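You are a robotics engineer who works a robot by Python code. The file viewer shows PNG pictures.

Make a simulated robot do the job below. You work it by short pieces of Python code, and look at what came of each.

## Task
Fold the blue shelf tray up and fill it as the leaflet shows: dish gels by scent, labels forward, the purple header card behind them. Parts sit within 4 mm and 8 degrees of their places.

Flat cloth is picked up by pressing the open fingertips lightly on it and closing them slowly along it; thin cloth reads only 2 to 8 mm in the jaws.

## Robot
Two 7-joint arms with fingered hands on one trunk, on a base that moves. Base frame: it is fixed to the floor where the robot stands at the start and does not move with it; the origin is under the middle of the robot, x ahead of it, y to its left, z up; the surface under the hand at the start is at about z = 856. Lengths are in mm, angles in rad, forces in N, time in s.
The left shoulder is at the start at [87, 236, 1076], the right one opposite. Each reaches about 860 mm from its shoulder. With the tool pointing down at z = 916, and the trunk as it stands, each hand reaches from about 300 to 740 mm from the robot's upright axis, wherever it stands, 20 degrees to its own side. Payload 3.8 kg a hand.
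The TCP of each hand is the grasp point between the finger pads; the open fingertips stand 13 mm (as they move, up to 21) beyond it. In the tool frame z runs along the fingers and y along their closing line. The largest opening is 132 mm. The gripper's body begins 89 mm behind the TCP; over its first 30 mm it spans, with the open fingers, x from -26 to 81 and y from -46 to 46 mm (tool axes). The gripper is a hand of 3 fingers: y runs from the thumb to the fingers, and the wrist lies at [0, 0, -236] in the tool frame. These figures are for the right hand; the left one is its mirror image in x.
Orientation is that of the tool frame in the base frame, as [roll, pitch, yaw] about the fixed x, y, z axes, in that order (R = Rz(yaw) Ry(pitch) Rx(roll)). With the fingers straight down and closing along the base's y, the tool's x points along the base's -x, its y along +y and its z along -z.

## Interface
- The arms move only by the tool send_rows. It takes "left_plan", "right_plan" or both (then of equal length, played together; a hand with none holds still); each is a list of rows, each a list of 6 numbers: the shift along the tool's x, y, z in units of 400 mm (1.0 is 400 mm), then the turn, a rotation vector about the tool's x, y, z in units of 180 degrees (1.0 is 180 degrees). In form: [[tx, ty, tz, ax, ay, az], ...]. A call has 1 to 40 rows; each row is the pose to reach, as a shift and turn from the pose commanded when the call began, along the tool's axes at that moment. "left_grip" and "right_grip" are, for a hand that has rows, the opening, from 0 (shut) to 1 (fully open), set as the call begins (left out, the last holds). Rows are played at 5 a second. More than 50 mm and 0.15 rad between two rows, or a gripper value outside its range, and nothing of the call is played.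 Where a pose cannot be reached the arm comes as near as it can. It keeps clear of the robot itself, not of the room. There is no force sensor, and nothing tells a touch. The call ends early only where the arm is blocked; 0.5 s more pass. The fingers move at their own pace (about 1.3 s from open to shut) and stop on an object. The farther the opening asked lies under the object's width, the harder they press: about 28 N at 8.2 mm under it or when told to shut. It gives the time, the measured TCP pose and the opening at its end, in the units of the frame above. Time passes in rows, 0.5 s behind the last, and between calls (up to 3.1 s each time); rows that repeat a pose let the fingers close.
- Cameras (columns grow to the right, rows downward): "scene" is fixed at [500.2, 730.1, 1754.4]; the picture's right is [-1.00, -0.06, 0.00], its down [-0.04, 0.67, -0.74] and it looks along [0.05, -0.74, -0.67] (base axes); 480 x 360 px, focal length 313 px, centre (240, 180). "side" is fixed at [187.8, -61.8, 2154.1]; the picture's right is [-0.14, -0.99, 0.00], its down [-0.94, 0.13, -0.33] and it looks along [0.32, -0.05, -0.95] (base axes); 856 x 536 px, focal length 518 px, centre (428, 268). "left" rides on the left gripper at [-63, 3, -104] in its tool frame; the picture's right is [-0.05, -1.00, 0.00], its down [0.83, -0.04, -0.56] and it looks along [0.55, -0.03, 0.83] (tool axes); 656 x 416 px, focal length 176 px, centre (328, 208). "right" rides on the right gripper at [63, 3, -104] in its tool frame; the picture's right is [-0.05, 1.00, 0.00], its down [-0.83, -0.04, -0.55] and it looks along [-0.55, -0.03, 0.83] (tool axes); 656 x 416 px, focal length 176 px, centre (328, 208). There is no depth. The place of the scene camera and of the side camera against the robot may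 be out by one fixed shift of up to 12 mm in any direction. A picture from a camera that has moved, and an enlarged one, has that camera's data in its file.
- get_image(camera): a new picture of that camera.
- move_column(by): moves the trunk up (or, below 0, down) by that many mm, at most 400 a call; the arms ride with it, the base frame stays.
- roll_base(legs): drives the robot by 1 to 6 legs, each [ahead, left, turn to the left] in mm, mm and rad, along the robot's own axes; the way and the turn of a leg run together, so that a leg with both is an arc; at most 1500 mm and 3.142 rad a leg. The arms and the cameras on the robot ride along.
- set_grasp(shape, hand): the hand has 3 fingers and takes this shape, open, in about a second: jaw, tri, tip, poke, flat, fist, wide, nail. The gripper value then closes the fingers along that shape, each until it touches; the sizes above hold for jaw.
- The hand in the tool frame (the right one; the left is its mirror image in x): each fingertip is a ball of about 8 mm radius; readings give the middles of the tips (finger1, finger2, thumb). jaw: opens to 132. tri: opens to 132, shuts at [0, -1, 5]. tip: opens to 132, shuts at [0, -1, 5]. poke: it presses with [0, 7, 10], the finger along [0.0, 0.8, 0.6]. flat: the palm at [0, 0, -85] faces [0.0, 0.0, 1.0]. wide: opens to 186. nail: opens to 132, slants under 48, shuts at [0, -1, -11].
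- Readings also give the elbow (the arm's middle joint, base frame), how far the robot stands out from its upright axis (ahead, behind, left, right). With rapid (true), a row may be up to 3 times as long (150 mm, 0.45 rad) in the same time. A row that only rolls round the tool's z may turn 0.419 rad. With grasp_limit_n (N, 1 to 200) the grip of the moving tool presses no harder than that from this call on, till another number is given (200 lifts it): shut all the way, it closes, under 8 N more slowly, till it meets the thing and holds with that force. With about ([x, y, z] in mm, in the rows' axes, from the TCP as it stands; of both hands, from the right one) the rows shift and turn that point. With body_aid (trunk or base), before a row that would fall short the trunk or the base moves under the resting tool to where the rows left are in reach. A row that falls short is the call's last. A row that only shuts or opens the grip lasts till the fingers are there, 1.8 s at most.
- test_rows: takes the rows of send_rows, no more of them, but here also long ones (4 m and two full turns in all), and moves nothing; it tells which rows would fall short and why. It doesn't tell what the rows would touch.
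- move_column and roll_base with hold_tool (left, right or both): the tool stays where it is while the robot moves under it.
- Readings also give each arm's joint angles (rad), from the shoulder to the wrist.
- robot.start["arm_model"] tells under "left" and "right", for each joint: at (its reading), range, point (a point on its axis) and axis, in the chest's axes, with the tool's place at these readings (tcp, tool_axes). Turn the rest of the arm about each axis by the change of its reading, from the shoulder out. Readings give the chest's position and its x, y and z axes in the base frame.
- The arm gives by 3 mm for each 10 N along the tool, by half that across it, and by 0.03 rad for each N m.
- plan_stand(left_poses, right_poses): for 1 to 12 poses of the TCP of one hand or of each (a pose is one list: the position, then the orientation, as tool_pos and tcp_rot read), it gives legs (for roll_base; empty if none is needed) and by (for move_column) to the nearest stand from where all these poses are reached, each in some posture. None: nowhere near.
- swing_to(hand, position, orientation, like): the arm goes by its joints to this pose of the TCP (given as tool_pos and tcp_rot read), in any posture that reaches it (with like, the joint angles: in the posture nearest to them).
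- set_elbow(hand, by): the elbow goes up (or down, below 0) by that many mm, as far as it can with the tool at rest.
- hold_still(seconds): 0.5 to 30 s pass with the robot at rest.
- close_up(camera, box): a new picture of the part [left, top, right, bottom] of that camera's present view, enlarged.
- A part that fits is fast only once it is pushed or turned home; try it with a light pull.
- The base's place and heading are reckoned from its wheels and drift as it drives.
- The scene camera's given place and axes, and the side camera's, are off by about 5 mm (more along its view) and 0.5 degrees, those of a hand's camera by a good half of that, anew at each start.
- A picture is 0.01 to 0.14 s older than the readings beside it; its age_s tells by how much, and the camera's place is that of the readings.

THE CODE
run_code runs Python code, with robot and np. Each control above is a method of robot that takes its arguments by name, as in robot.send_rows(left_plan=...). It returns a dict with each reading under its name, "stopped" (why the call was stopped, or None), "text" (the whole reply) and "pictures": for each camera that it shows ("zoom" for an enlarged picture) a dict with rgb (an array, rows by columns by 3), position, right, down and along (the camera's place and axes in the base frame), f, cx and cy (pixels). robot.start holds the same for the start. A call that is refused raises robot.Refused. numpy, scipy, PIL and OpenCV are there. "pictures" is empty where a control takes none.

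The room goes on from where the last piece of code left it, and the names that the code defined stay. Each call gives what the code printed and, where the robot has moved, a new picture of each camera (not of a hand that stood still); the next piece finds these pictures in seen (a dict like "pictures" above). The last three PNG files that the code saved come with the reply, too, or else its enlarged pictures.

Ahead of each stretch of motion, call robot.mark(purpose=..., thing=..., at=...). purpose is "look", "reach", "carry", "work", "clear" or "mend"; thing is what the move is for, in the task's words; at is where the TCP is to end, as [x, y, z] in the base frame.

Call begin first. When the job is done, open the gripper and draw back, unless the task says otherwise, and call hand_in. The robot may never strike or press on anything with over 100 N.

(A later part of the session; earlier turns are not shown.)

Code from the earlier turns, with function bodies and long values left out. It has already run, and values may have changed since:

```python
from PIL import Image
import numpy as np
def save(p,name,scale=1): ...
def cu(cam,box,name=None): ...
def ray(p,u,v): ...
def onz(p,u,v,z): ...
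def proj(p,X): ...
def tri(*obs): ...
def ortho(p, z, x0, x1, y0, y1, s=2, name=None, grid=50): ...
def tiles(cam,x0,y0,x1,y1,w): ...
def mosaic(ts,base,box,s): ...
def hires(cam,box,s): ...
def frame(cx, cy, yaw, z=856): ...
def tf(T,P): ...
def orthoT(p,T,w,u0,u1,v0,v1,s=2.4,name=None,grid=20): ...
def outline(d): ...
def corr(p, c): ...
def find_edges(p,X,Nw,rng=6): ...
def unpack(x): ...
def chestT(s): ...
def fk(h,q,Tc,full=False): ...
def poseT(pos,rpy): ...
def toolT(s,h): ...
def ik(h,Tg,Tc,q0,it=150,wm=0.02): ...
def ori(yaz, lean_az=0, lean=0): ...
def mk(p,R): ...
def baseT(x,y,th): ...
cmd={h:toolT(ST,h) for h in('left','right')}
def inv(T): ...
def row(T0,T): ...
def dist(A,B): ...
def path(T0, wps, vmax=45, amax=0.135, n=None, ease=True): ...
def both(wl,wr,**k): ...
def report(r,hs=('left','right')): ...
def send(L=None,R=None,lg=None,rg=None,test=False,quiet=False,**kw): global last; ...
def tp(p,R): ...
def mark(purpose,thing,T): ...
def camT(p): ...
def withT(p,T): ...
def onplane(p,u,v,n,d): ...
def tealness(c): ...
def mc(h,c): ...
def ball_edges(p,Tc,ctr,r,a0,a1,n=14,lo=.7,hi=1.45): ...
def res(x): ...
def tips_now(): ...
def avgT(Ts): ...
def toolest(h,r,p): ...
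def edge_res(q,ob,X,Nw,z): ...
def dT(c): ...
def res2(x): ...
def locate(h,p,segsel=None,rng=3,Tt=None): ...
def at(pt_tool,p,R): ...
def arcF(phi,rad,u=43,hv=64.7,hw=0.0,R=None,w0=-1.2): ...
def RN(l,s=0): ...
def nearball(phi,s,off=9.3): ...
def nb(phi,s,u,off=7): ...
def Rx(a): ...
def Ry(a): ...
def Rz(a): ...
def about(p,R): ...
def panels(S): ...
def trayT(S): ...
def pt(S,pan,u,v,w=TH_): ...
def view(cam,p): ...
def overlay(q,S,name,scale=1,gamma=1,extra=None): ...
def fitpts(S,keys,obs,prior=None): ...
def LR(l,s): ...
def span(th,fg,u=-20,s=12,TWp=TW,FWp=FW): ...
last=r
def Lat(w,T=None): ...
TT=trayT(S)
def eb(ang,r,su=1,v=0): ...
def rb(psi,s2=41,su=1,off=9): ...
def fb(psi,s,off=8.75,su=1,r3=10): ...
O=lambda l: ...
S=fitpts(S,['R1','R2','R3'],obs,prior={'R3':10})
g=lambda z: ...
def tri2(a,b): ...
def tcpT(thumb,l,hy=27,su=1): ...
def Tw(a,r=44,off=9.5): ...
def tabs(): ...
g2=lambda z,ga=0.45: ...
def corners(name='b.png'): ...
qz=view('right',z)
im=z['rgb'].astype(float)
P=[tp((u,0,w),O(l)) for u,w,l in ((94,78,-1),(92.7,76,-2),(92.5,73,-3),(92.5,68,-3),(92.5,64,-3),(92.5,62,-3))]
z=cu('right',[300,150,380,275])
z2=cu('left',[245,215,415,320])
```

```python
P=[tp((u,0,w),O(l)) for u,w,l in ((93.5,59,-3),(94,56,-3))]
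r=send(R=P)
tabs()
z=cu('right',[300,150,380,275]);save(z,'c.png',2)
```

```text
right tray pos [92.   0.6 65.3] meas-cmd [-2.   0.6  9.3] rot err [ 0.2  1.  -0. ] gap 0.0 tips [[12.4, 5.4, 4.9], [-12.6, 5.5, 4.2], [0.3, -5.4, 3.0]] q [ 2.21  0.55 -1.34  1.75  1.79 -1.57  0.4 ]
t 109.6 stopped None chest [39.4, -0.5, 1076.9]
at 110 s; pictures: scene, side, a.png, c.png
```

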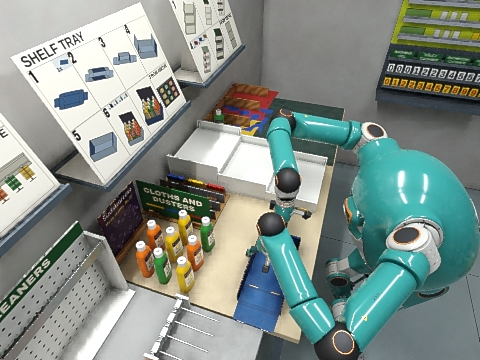

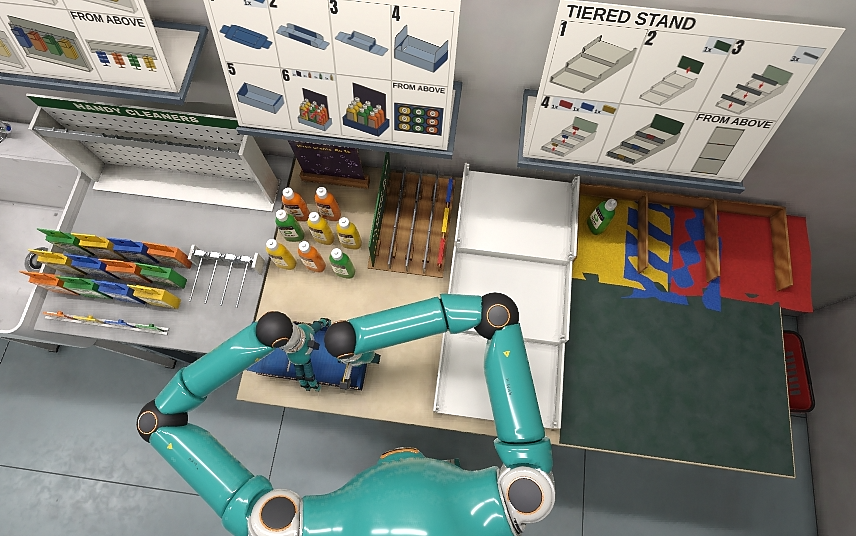

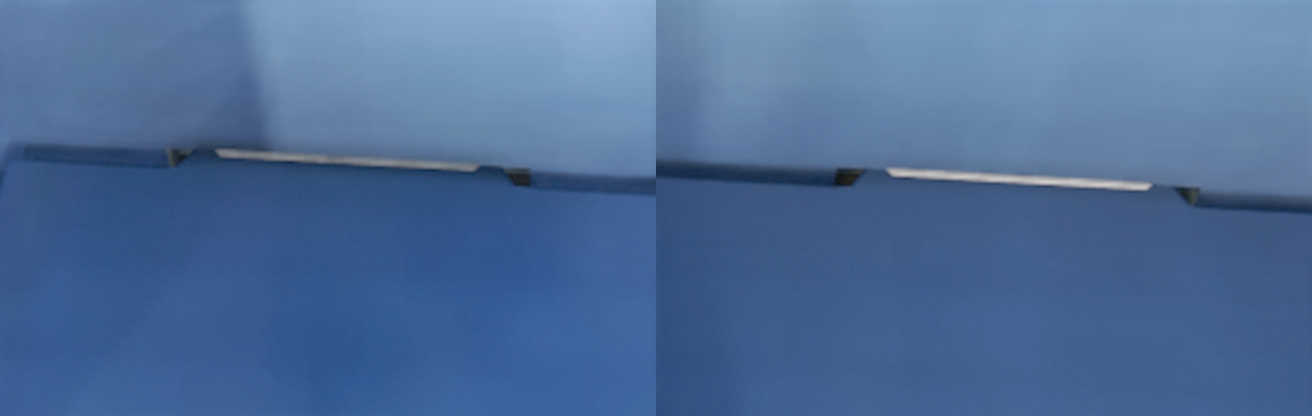

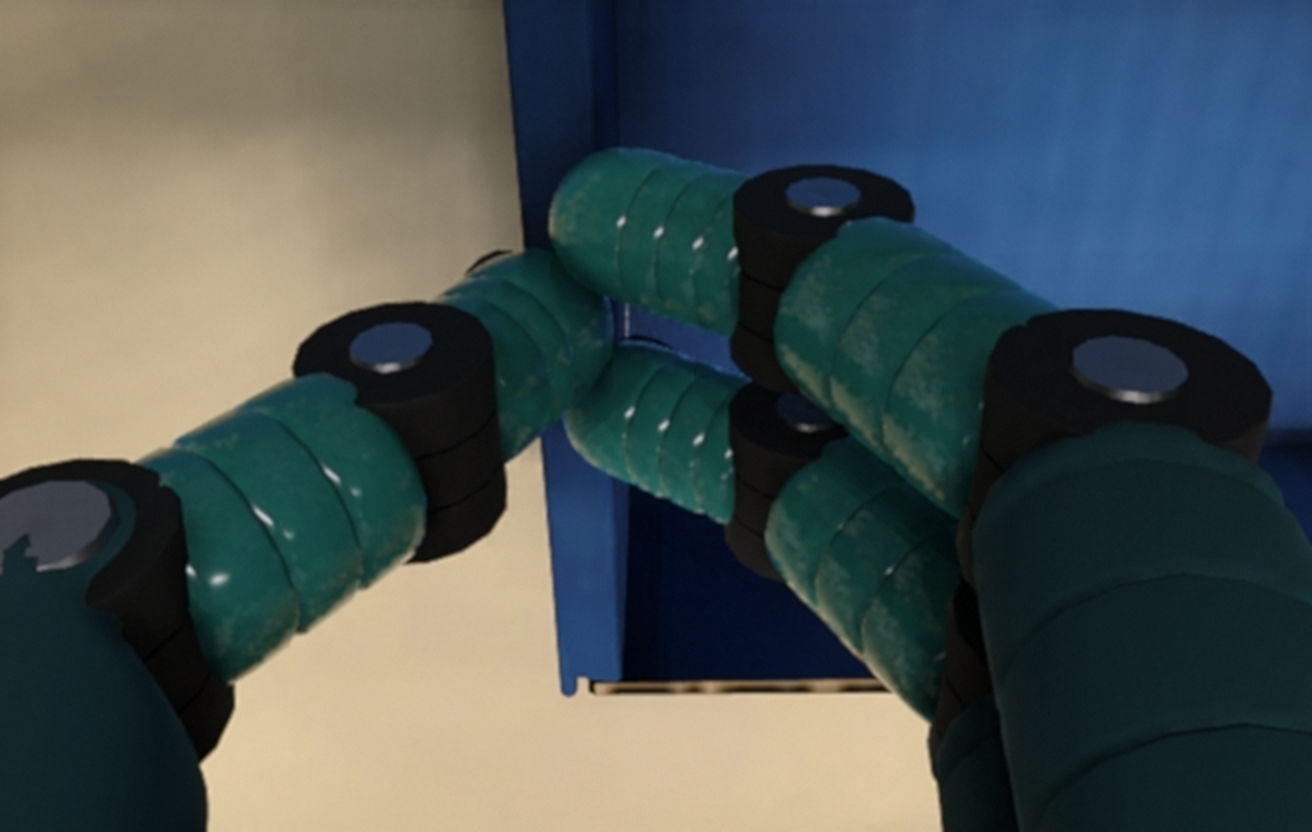

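```python
P=[tp((u,0,w),O(l)) for u,w,l in ((93,66,-2),(92.5,78,-1),(92,88,0),(92,90,0))]
mark('clear','right end wall of the shelf tray',P[-1])
r=send(R=P,rg=0.15)
tabs();Image.open('a.png').save('c.png')
TL=cmd['left'].copy()
r=send(L=[TL]*2,lg=172/186,grasp_limit_n=200)
tabs();corners()
```

```text
right tray pos [91.4 -0.4 91. ] meas-cmd [-0.6 -0.4  1. ] rot err [-0.1 -0.2 -0.1] gap 28.3 tips [[12.1, 22.8, 5.7], [-12.1, 22.0, 4.1], [-0.2, -22.4, 4.2]] q [ 2.23  0.58 -1.3   1.76  1.82 -1.58  0.4 ]
t 111.3 stopped None chest [40.2, 0.1, 1075.4]
left tray pos [-14.7  -2.   35.5] meas-cmd [-0.5  0.4 -0.6] rot err [ 0.1  0.  -0.2] gap 170.9 tips [[-12.0, 93.8, -7.9], [12.2, 93.7, -8.8], [-0.2, -94.9, -9.4]] q [ 1.47  1.21 -0.73  2.08 -1.41  1.67  0.9 ]
t 113.3 stopped None chest [40.5, 0.2, 1075.4]
at 113 s; pictures: scene, right, left, side, c.png, a.png, b.png
```

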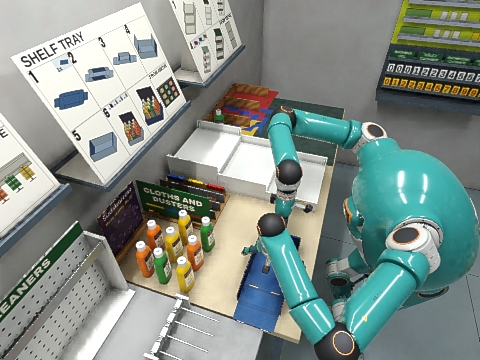

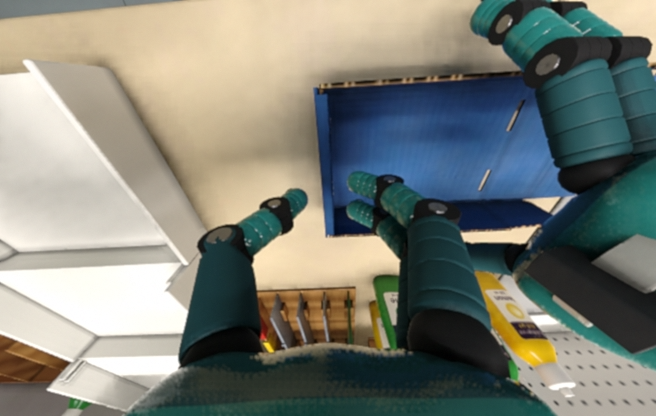

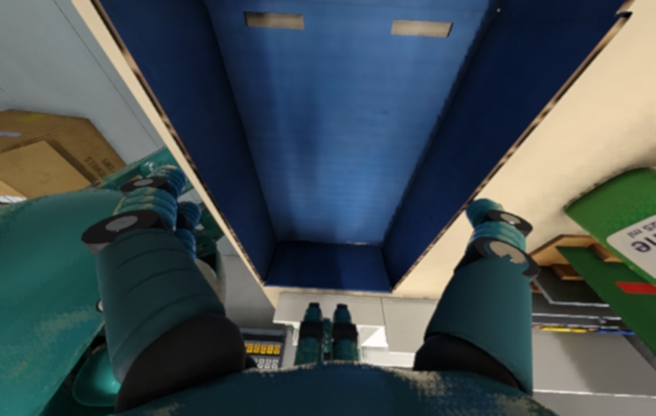

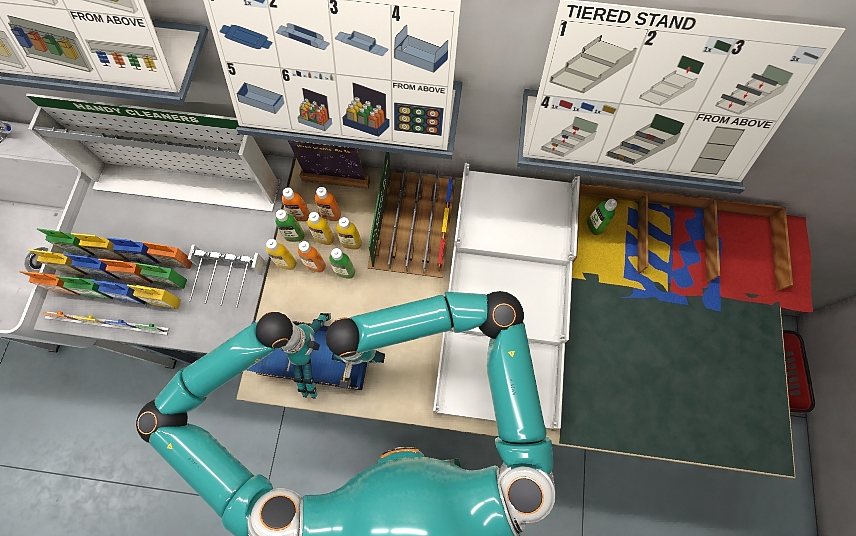

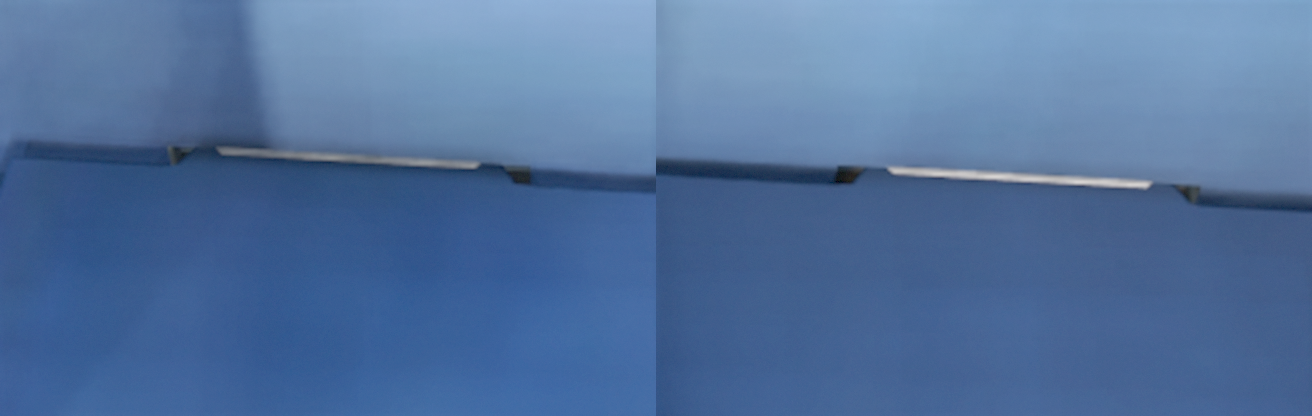

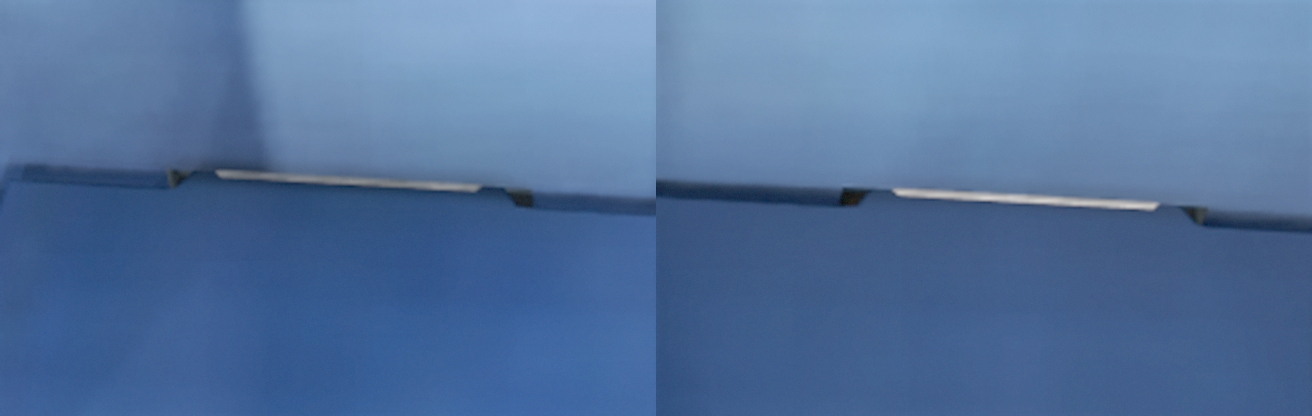

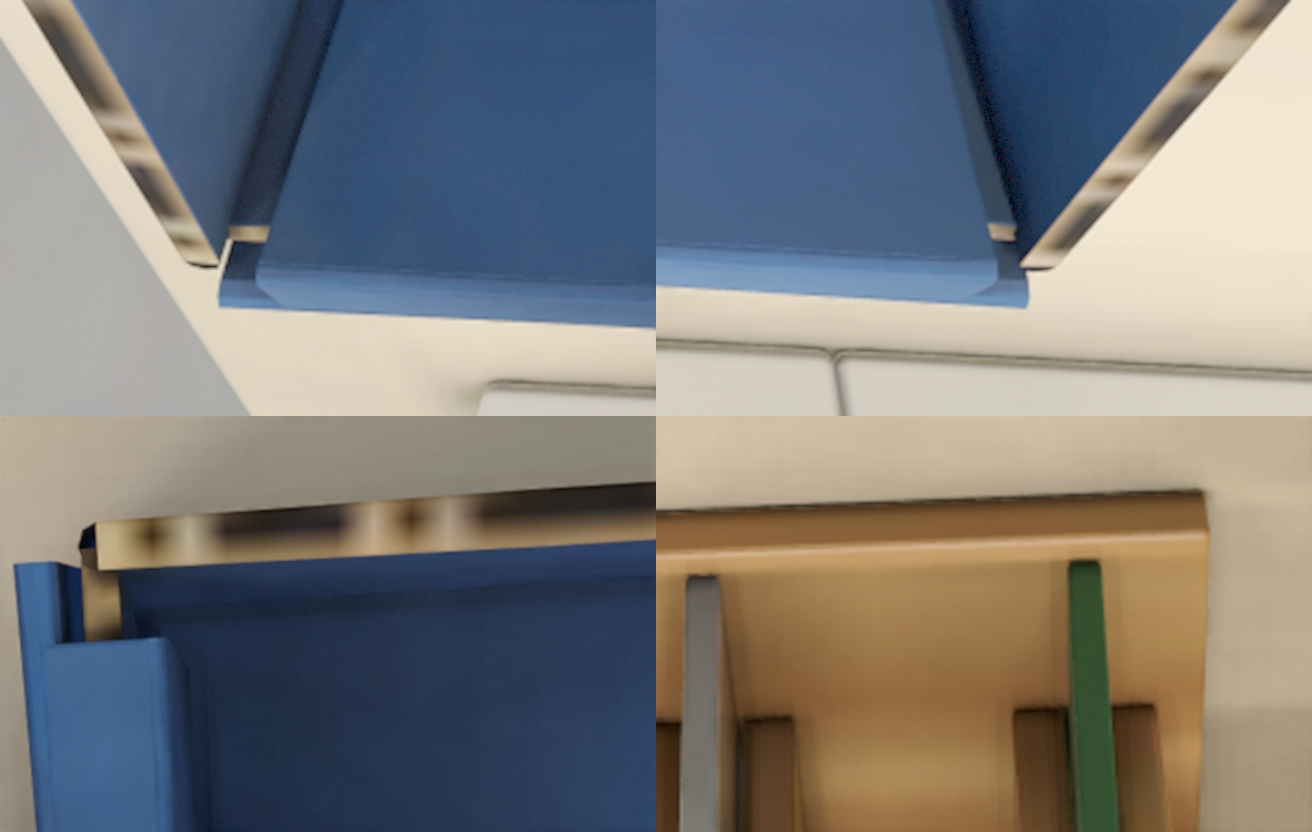

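```python
pl=robot.get_image(camera='left')['pictures']['left'];ql=view('left',pl)
S.update(R1=90,R2=90,R3=90,N=88,F=89)
overlay(ql,S,'c.png',scale=2,gamma=0.6)
z=cu('side',[150,230,400,430]);qs=view('side',z)
import inspect;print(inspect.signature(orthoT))
overlay(qs,S,'a.png',scale=1.6)
ps=view('side',robot.get_image(camera='side')['pictures']['side'])
for px in ((207,301),(222,304),(238,307),(168,330),(185,275),(238,399),(248,365)):
    print(px,tf(inv(TT),[onz(ps,*px,855)])[0].round(0))
```

```text
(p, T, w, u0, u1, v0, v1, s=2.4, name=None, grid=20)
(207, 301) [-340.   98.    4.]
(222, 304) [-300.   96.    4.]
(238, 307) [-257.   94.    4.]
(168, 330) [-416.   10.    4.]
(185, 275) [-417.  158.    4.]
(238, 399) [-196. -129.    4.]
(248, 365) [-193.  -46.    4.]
at 113 s; pictures: c.png, a.png
```

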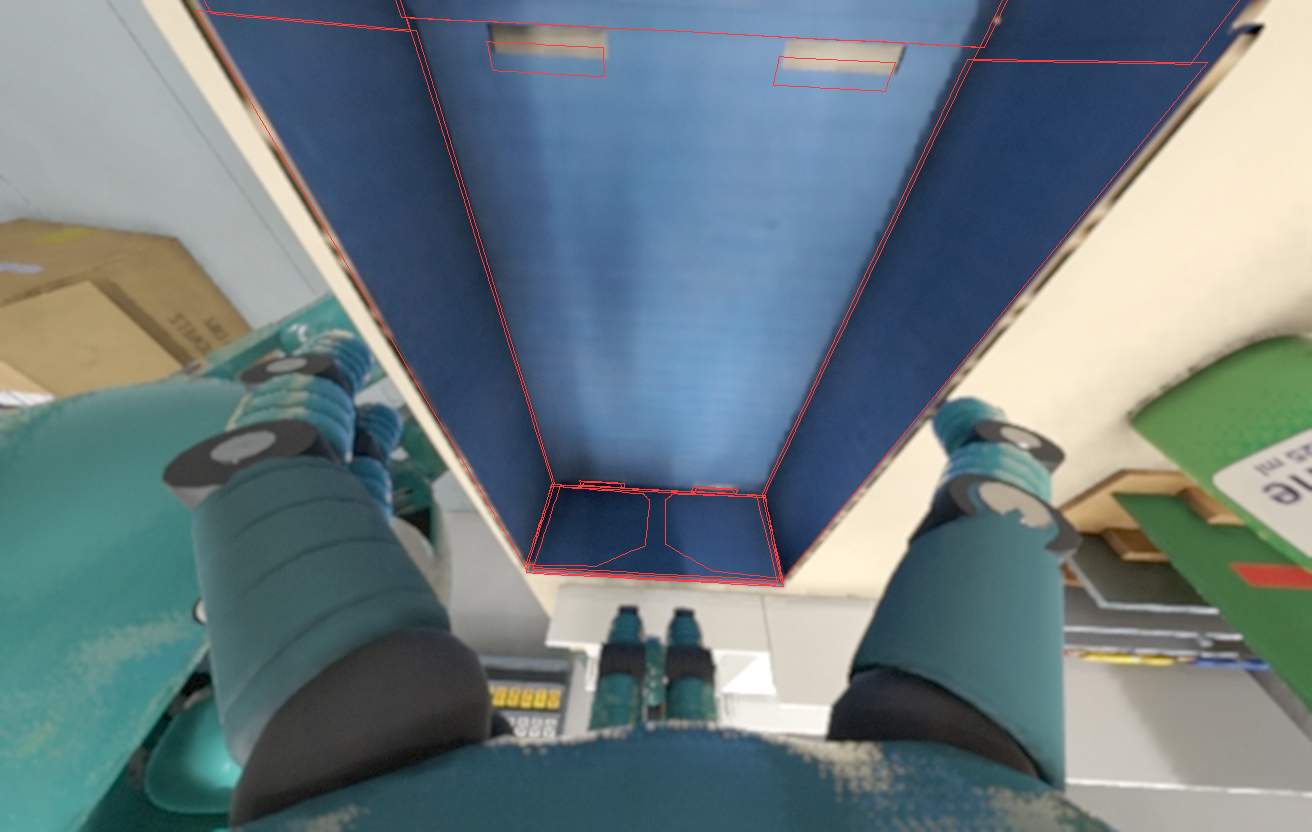

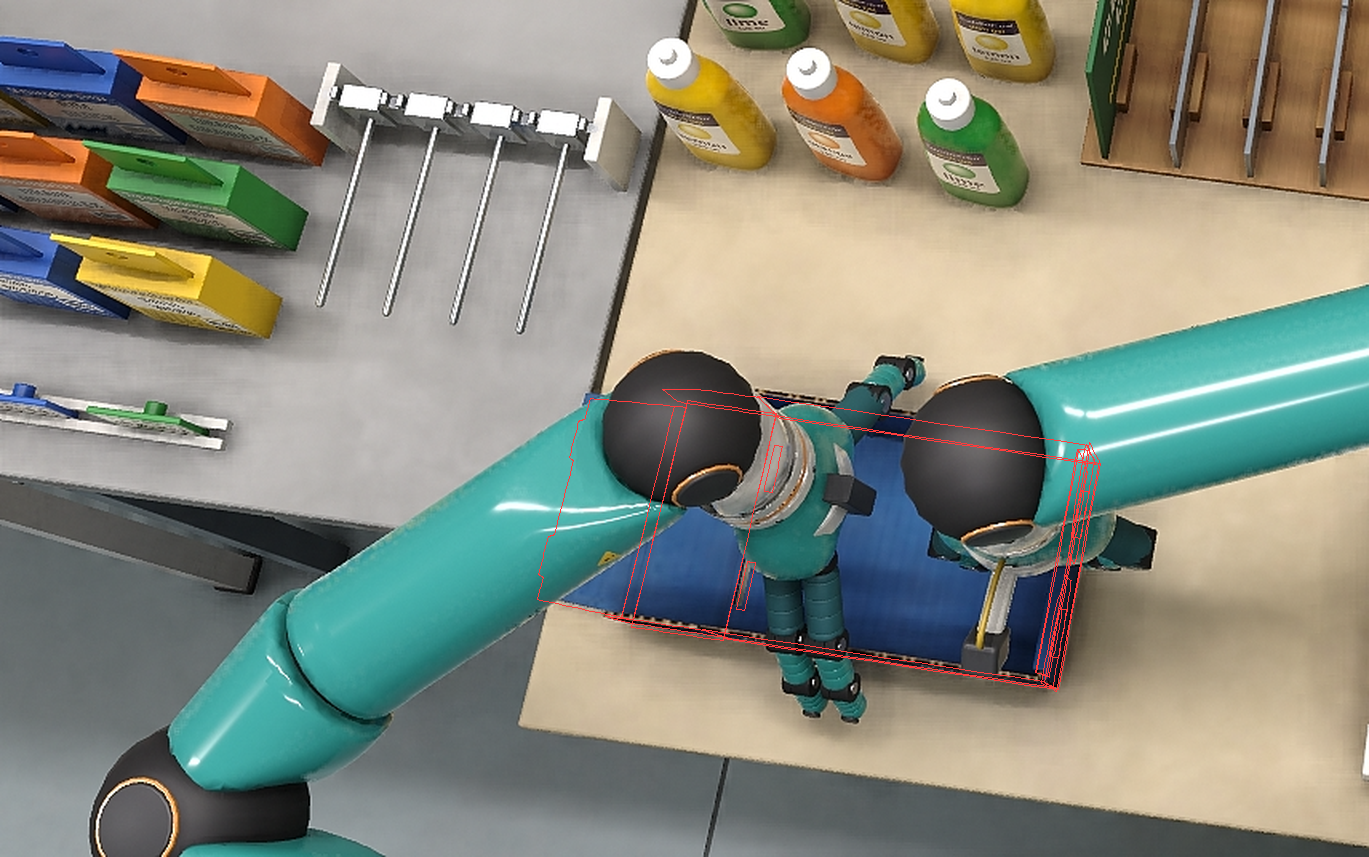

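```python
def zp(box,x,y):
    cx=(box[0]+box[2])/2;cy=(box[1]+box[3])/2;s=min(656/(box[2]-box[0]),416/(box[3]-box[1]))
    return (cx+(x-328)/s,cy+(y-208)/s)
obs=[(ql,'base',(-94.3,-48.3),(489/2,24/2)),(ql,'base',(-94.3,-20.8),(607/2,29/2)),(ql,'base',(-89.4,-20.8),(607/2,59/2)),(ql,'base',(-89.4,-48.3),(493/2,53/2)),
(ql,'base',(-94.3,20.8),(786/2,38/2)),(ql,'base',(-94.3,48.3),(903/2,43/2)),(ql,'base',(-89.4,48.3),(897/2,74/2)),(ql,'base',(-89.4,20.8),(779/2,69/2)),
(ql,'base',(89.4,-48.3),zp([284,232,316,252],169,171)),(ql,'base',(89.4,-20.8),zp([284,232,316,252],533,189)),(ql,'base',(89.4,20.8),zp([340,234,372,254],186,189)),(ql,'base',(89.4,48.3),zp([340,234,372,254],550,207))]
S=fitpts(S,['x','y','yaw'],obs);TT=trayT(S)
print((inv(TT)@cmd['left'])[:3,3],(inv(TT)@cmd['right'])[:3,3])
ORh=lambda s:ori(-90,0,s)
wl=[tp((-70,0,36),ori(-90,180,10)),tp((-137,0,29),ori(-90,180,4))]
wr=[tp((85,0,92),ori(205,0,3)),tp((50,0,88),ori(255,0,11)),tp((20,0,66),ori(270,0,14)),tp((16,0,36),ori(270,0,14))]
PL,PR=both(wl,wr)
print(len(PL))
for a,b in zip(PL,PR): print((inv(TT)@a)[:3,3].round(0),(inv(TT)@b)[:3,3].round(0))
r=send(PL,PR,test=True)
q0=np.array(last['left_joint angles'])
for T in (wl[-1],tp((-180,0,45),ori(0,180,36)),tp((-80,0,100),ori(0,180,45)),tp((-94,0,22),ori(0,180,0))):
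    print(ik('left',T,chestT(last),q0))
```

```text
{'x': 426.03, 'y': 156.36, 'yaw': -16.61, 'N': 88, 'F': 89, 'R1': 90, 'eRF': 90, 'eRN': 90, 'R2': 90, 'R3': 90, 'z': 850.7, 'ry': 0} res [0.5 0.3 0.3 0.3 0.2 0.8 0.4 0.3 2.4 4.  2.1 4.2]
[-11.42  -3.39  36.06] [94.85 -1.13 90.  ]
14
[-17.  -3.  36.] [94. -1. 91.]
[-26.  -2.  36.] [91. -1. 91.]
[-36.  -2.  36.] [88. -0. 92.]
[-46.  -1.  36.] [84.  0. 92.]
[-55.  -1.  36.] [81.  0. 92.]
[-65.  -0.  36.] [77.  0. 92.]
[-75.   0.  36.] [73.  0. 91.]
[-84.   0.  36.] [68.  0. 91.]
[-94.   0.  35.] [62.  0. 90.]
[-104.    0.   34.] [55.  0. 89.]
[-113.    0.   33.] [47.  0. 87.]
[-123.    0.   31.] [30.  0. 78.]
[-133.    0.   30.] [18. -0. 58.]
[-137.   -0.   29.] [16. -0. 36.]
every row is in reach
left fingertips at the last pose, as now bent (base frame): [[379.0, 326.0, 886.0], [372.0, 303.0, 887.0], [556.0, 261.0, 888.0]]
right fingertips at the last pose, as now bent (base frame): [[397.0, 137.0, 879.0], [404.0, 159.0, 885.0], [443.0, 135.0, 883.0]]
(array([ 1.94,  1.56, -1.43,  1.98, -1.33,  1.4 ,  0.55]), np.float64(1.2304692772950435e-07), np.float64(3.225948506481543e-08), np.float64(0.5334801951541241))
(array([ 1.67,  1.63, -1.29,  1.54, -0.76,  1.44,  1.5 ]), np.float64(5.941517164344518e-07), np.float64(1.1840767358716006e-07), np.float64(0.5685838064831894))
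(array([ 1.59,  1.62, -1.07,  1.76, -0.65,  1.36,  1.73]), np.float64(3.2546926454365544e-07), np.float64(6.727656953527232e-08), np.float64(0.6421670491869285))
(array([ 2.08,  1.46, -1.58,  2.08, -1.39,  1.37,  2.32]), np.float64(1.562793655640684e-06), np.float64(3.893018655413934e-07), np.float64(0.43764940956337206))
at 113 s; pictures: scene, side
```

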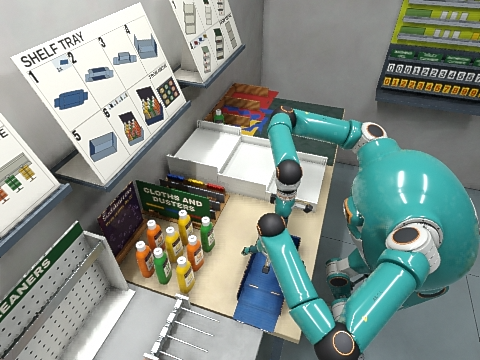

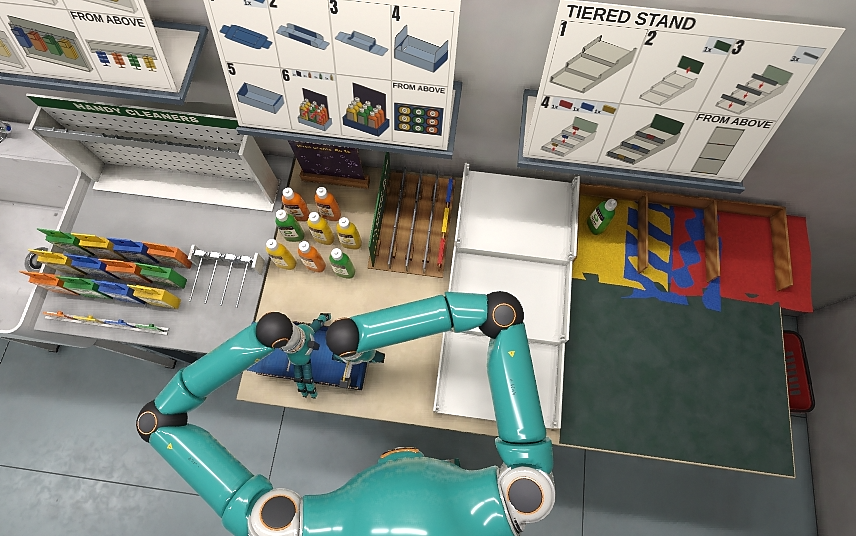

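```python
mark('reach','left ears and long walls of the shelf tray',PL[-1])
r=send(PL,PR,lg=162/186,rg=166/186)
pr=robot.get_image(camera='right')['pictures']['right'];overlay(view('right',pr),S,'b.png',scale=2,gamma=0.7)
pl=robot.get_image(camera='left')['pictures']['left'];overlay(view('left',pl),S,'c.png',scale=2,gamma=0.7)
```

```text
left tray pos [-137.2   -0.2   28. ] meas-cmd [-0.2 -0.2 -1. ] rot err [ 0.  -0.3  0. ] gap 158.7 tips [[-12.0, 87.2, -4.0], [11.8, 89.1, -3.6], [0.4, -89.7, -4.6]] q [ 1.37  1.42 -0.71  1.96 -1.48  1.67  0.58]
right tray pos [16.7  0.8 36.2] meas-cmd [0.7 0.8 0.2] rot err [-0.   0.  -0.1] gap 163.6 tips [[11.8, 90.8, -5.7], [-11.8, 91.0, -5.8], [0.7, -92.3, -6.9]] q [ 2.04  0.47 -1.26  1.71  1.52 -1.39 -1.16]
t 116.7 stopped None chest [40.5, 0.6, 1079.5]
at 117 s; pictures: scene, right, left, side, b.png, c.png
```

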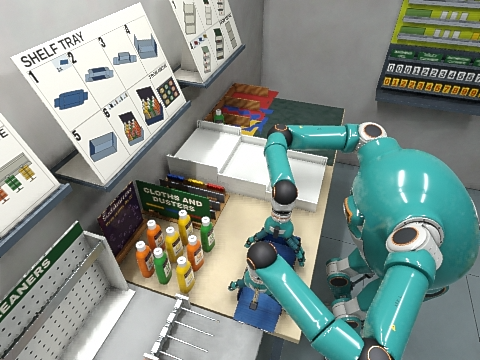

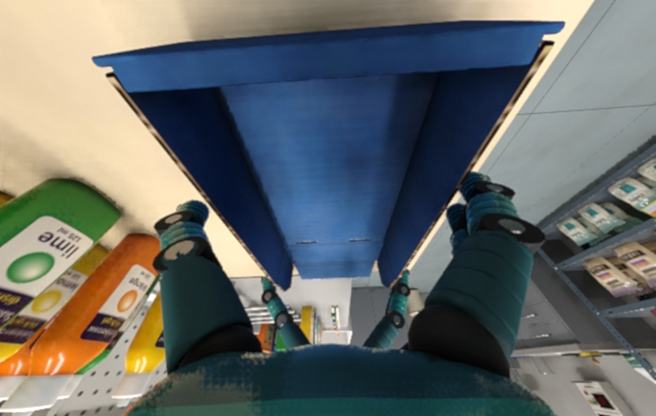

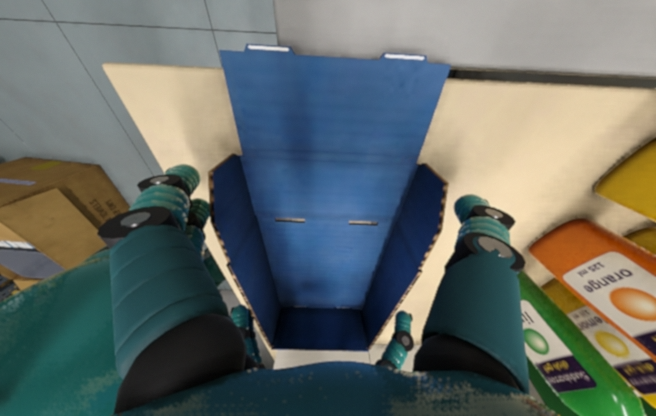

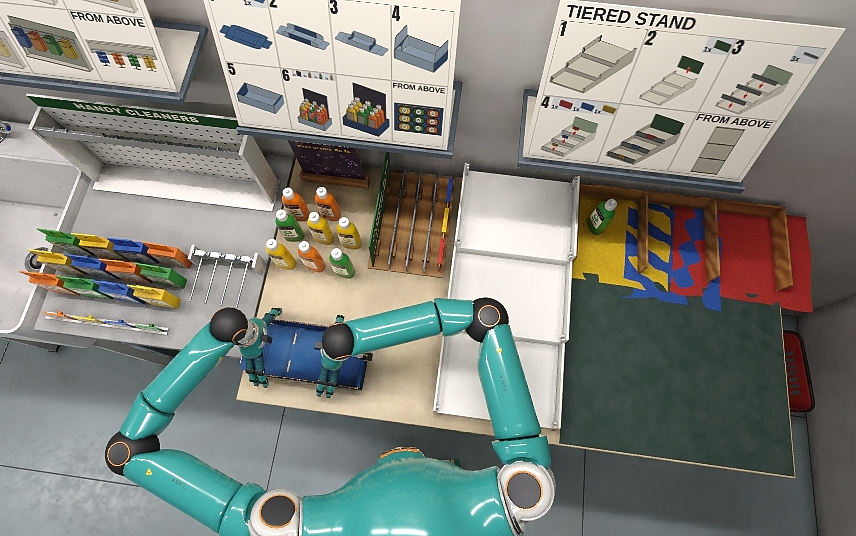

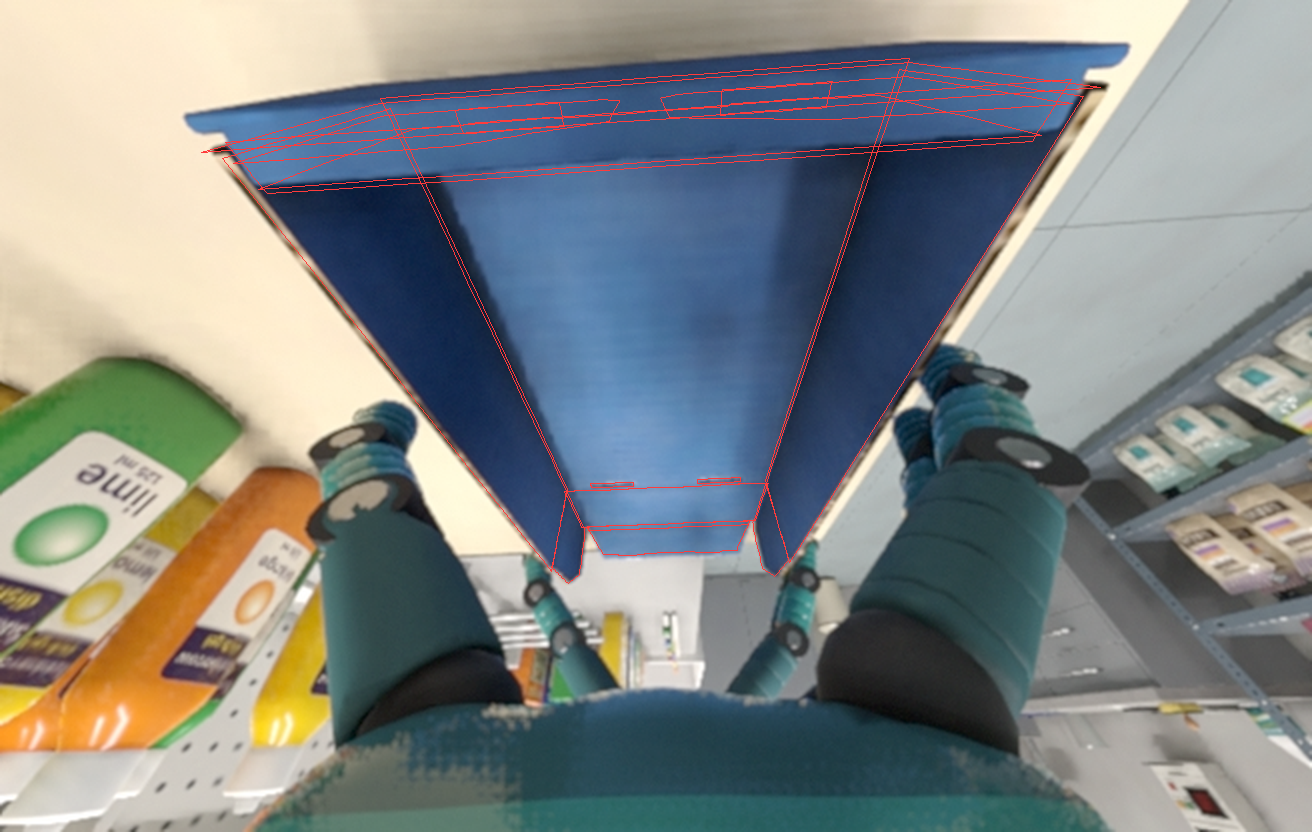

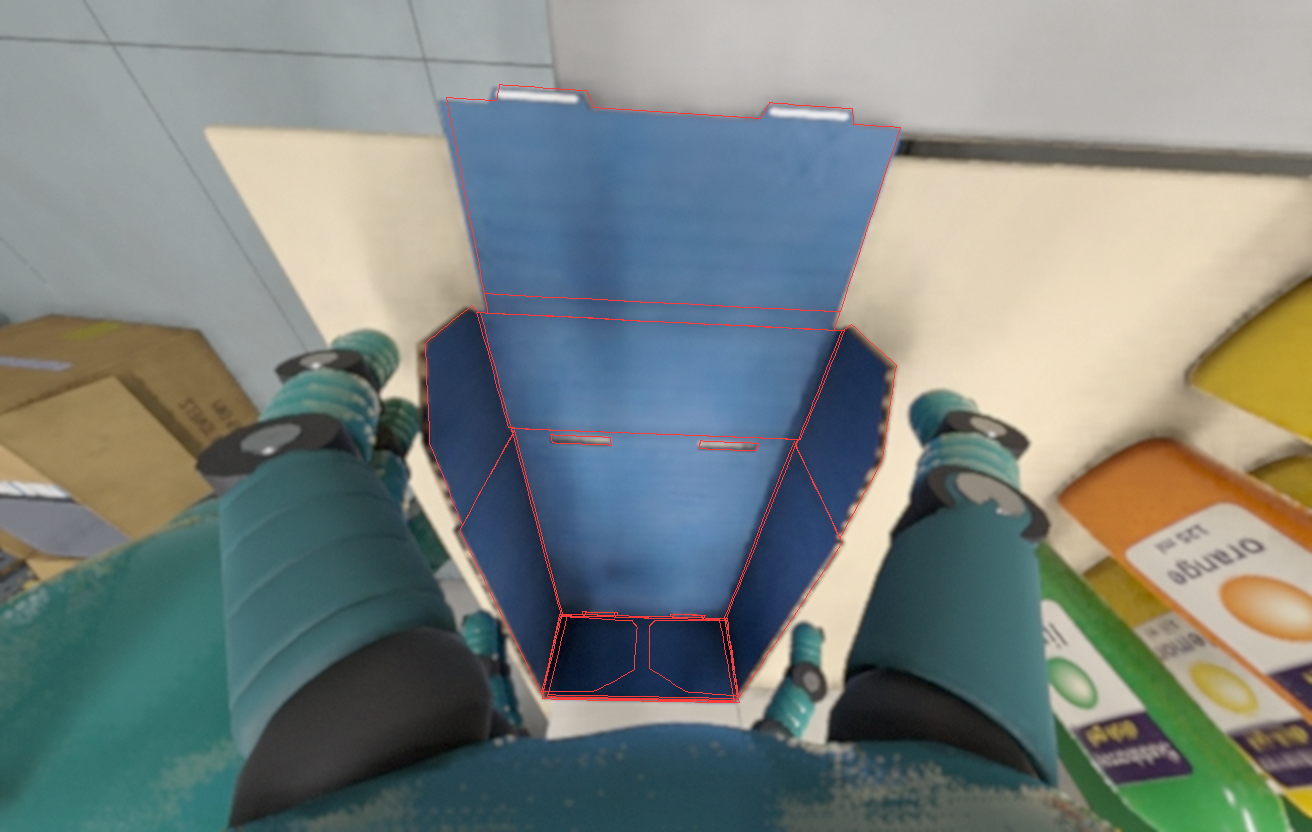

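```python
TR=cmd['right'];TL=cmd['left']
mark('work','left ears of the shelf tray',tp((-109,0,29),ori(-98,180,4)))
r=send([TL]*4,[TR]*4,lg=64/186,rg=120/186,grasp_limit_n=10)
pl=robot.get_image(camera='left')['pictures']['left'];S.update(eLN=50,eLF=42);overlay(view('left',pl),S,'c.png',scale=2,gamma=0.7)
```

```text
left tray pos [-134.4    0.2   27.6] meas-cmd [ 2.6  0.2 -1.4] rot err [ 0.2 -0.4 -0.1] gap 121.2 tips [[-12.1, 53.7, 6.3], [11.1, 64.5, 7.8], [-0.1, -63.3, 8.3]] q [ 1.37  1.42 -0.71  1.96 -1.48  1.67  0.59]
right tray pos [16.9 -0.2 37.8] meas-cmd [ 0.9 -0.2  1.8] rot err [-0.   0.  -0.2] gap 140.3 tips [[12.2, 78.6, 3.3], [-12.8, 77.7, 4.2], [0.0, -77.1, 2.3]] q [ 2.04  0.47 -1.25  1.71  1.52 -1.39 -1.16]
t 118.4 stopped None chest [40.5, 0.4, 1079.5]
at 119 s; pictures: scene, right, left, side, c.png
```

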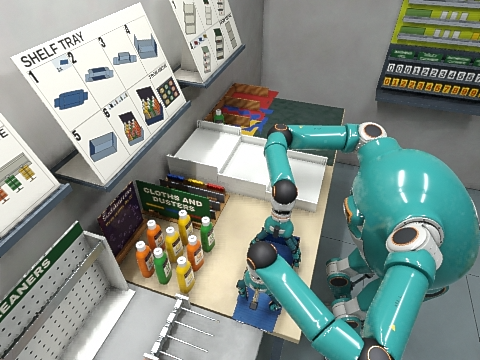

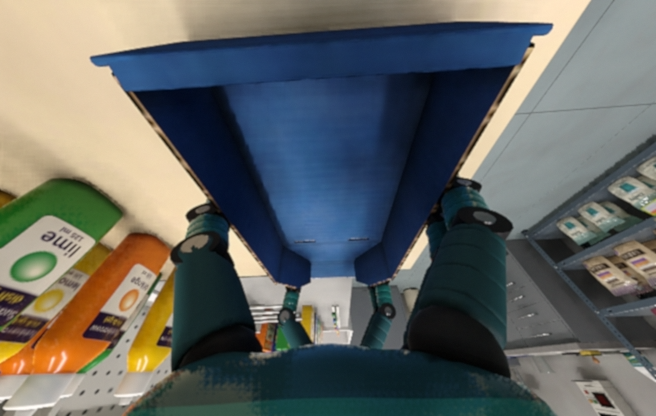

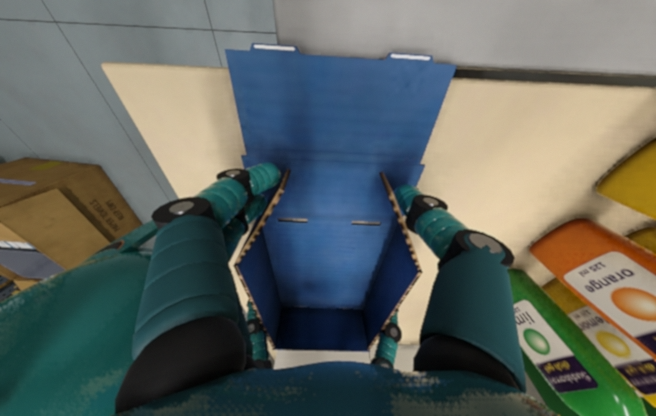

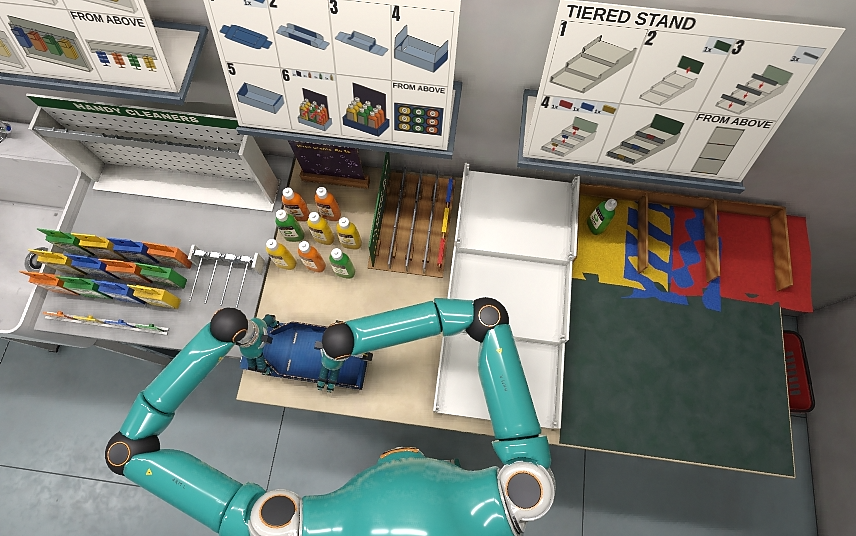

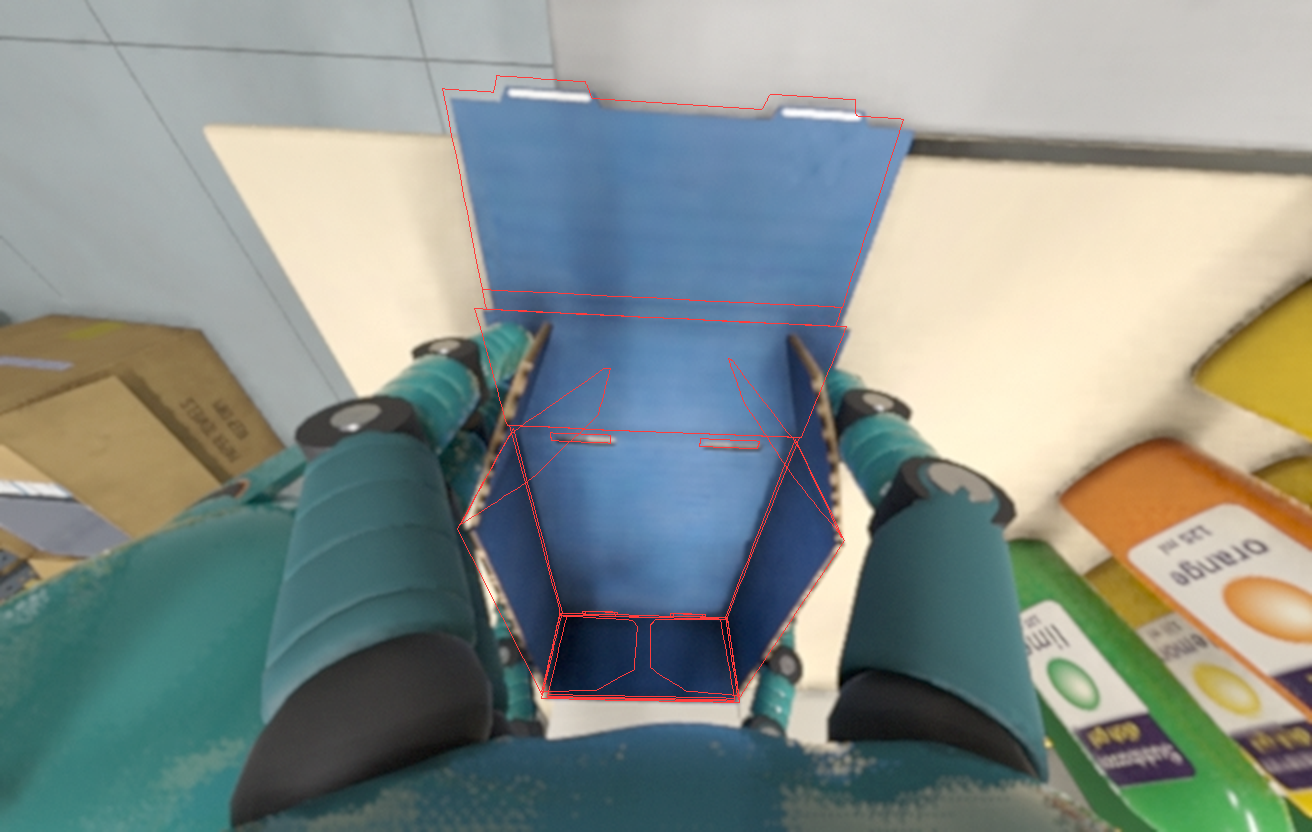

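```python
P=[tp((u,0,29),ori(-90-y,180,4)) for u,y in ((-137,0),(-136,1),(-134,2),(-131,3))]
print([tf(inv(TT)@P[-1],[(12,40,5),(0,-40,5)]).round(1)])
r=send(L=P,lg=66/186,grasp_limit_n=200)
pl=robot.get_image(camera='left')['pictures']['left'];S.update(eLN=55,eLF=48);overlay(view('left',pl),S,'c.png',scale=2,gamma=0.7)
```

```text
[array([[-120.8,  -40.6,   24.7],
       [-128.6,   39.9,   24.2]])]
left tray pos [-132.6    1.1   29. ] meas-cmd [-1.6  1.1  0. ] rot err [ 0.2 -0.   0. ] gap 44.6 tips [[-12.1, 27.6, 5.1], [11.7, 32.2, 5.1], [0.2, -29.9, 2.8]] q [ 1.37  1.41 -0.71  1.98 -1.48  1.67  0.56]
t 122.5 stopped None chest [40.5, 0.6, 1079.5]
at 123 s; pictures: scene, left, side, c.png
```

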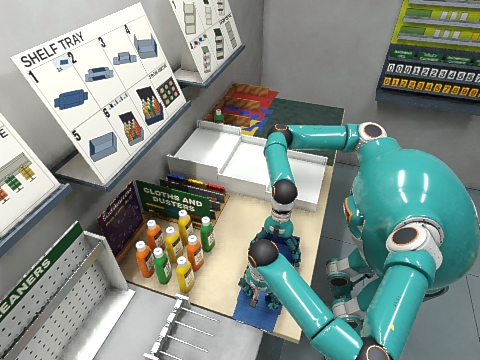

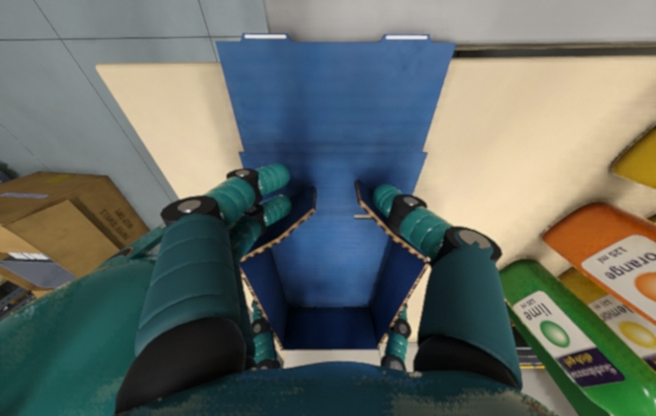

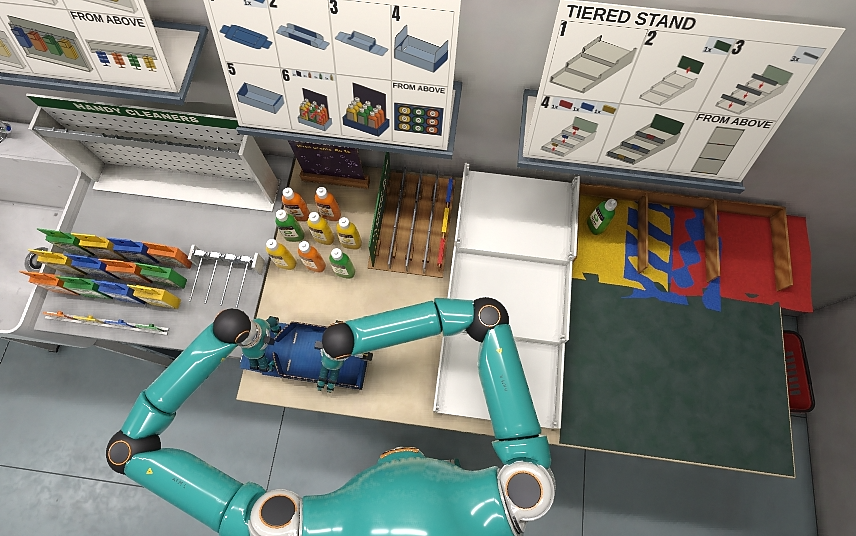

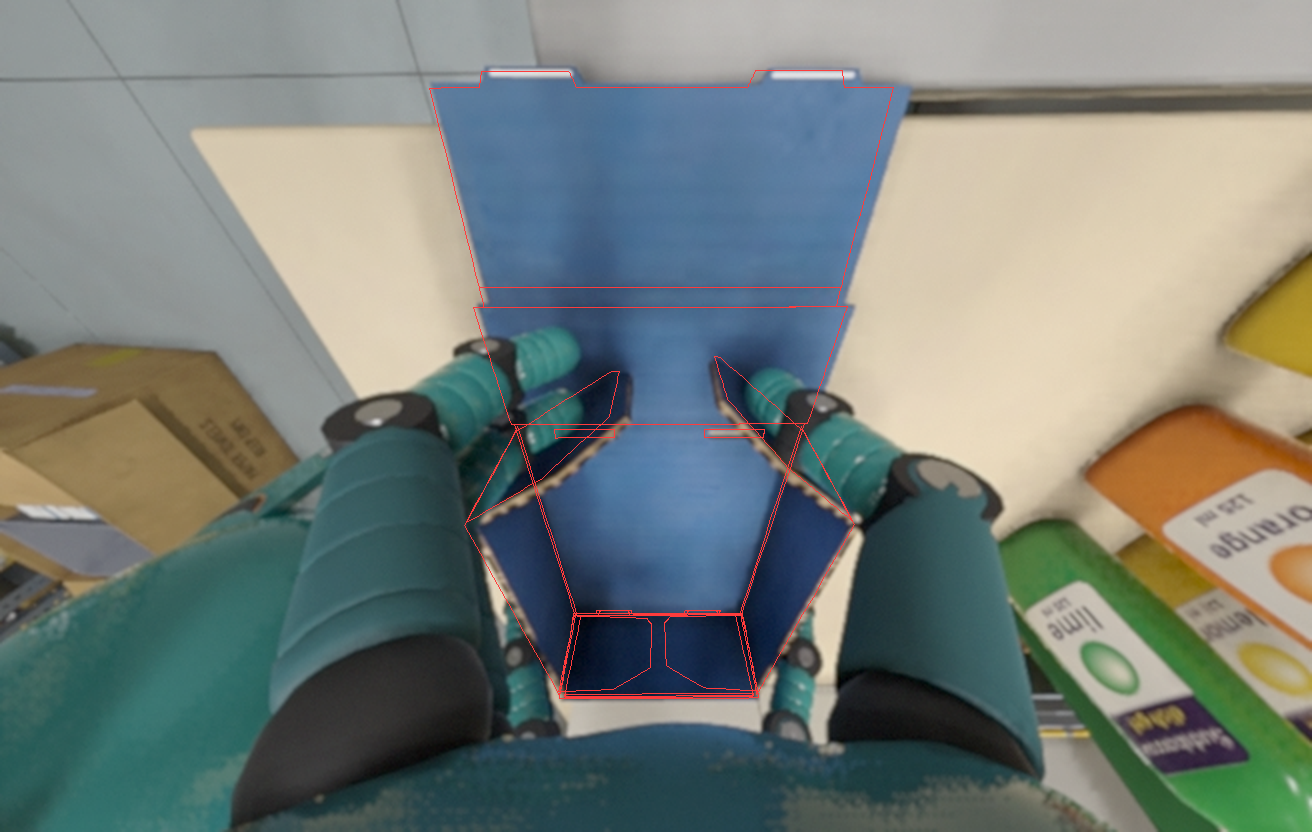

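```python
P=[tp((u,0,29),ori(-90-y,180,l)) for u,y,l in ((-125,6,7),(-117,9,10),(-111.5,10.5,12),(-109.5,10.5,12))]
print([tf(inv(TT)@P[-1],[(12,31,5),(0,-30,4)]).round(1)])
r=send(L=P)
TR=cmd['right'].copy();TR[2,3]-=2.5
r=send(R=[TR]*2,rg=120/186,grasp_limit_n=200)
pl=robot.get_image(camera='left')['pictures']['left'];S.update(eLN=90,eLF=90);overlay(view('left',pl),S,'c.png',scale=2,gamma=0.7)
z=cu('right',[245,210,415,320]);overlay(view('right',z),S,'b.png',scale=2,gamma=0.6)
```

```text
[array([[-102.4,  -32.7,   25.4],
       [-103.3,   29.5,   26.2]])]
left tray pos [-110.2   -0.    28.6] meas-cmd [-0.7 -0.  -0.4] rot err [ 0.   0.3 -0. ] gap 61.7 tips [[-12.5, 40.0, 6.0], [11.7, 38.6, 5.4], [0.1, -39.5, 3.6]] q [ 1.33  1.41 -0.67  1.96 -1.39  1.61  0.4 ]
t 124.0 stopped None chest [40.5, 0.6, 1079.5]
right tray pos [16.8 -0.2 37.4] meas-cmd [ 0.8 -0.2  3.9] rot err [-0.   0.1 -0.2] gap 137.2 tips [[12.4, 78.2, 2.7], [-11.8, 77.2, 4.5], [-0.5, -78.6, 1.8]] q [ 2.04  0.47 -1.25  1.71  1.52 -1.39 -1.16]
t 124.5 stopped None chest [40.3, 0.4, 1079.6]
at 125 s; pictures: scene, left, side, c.png, b.png
```

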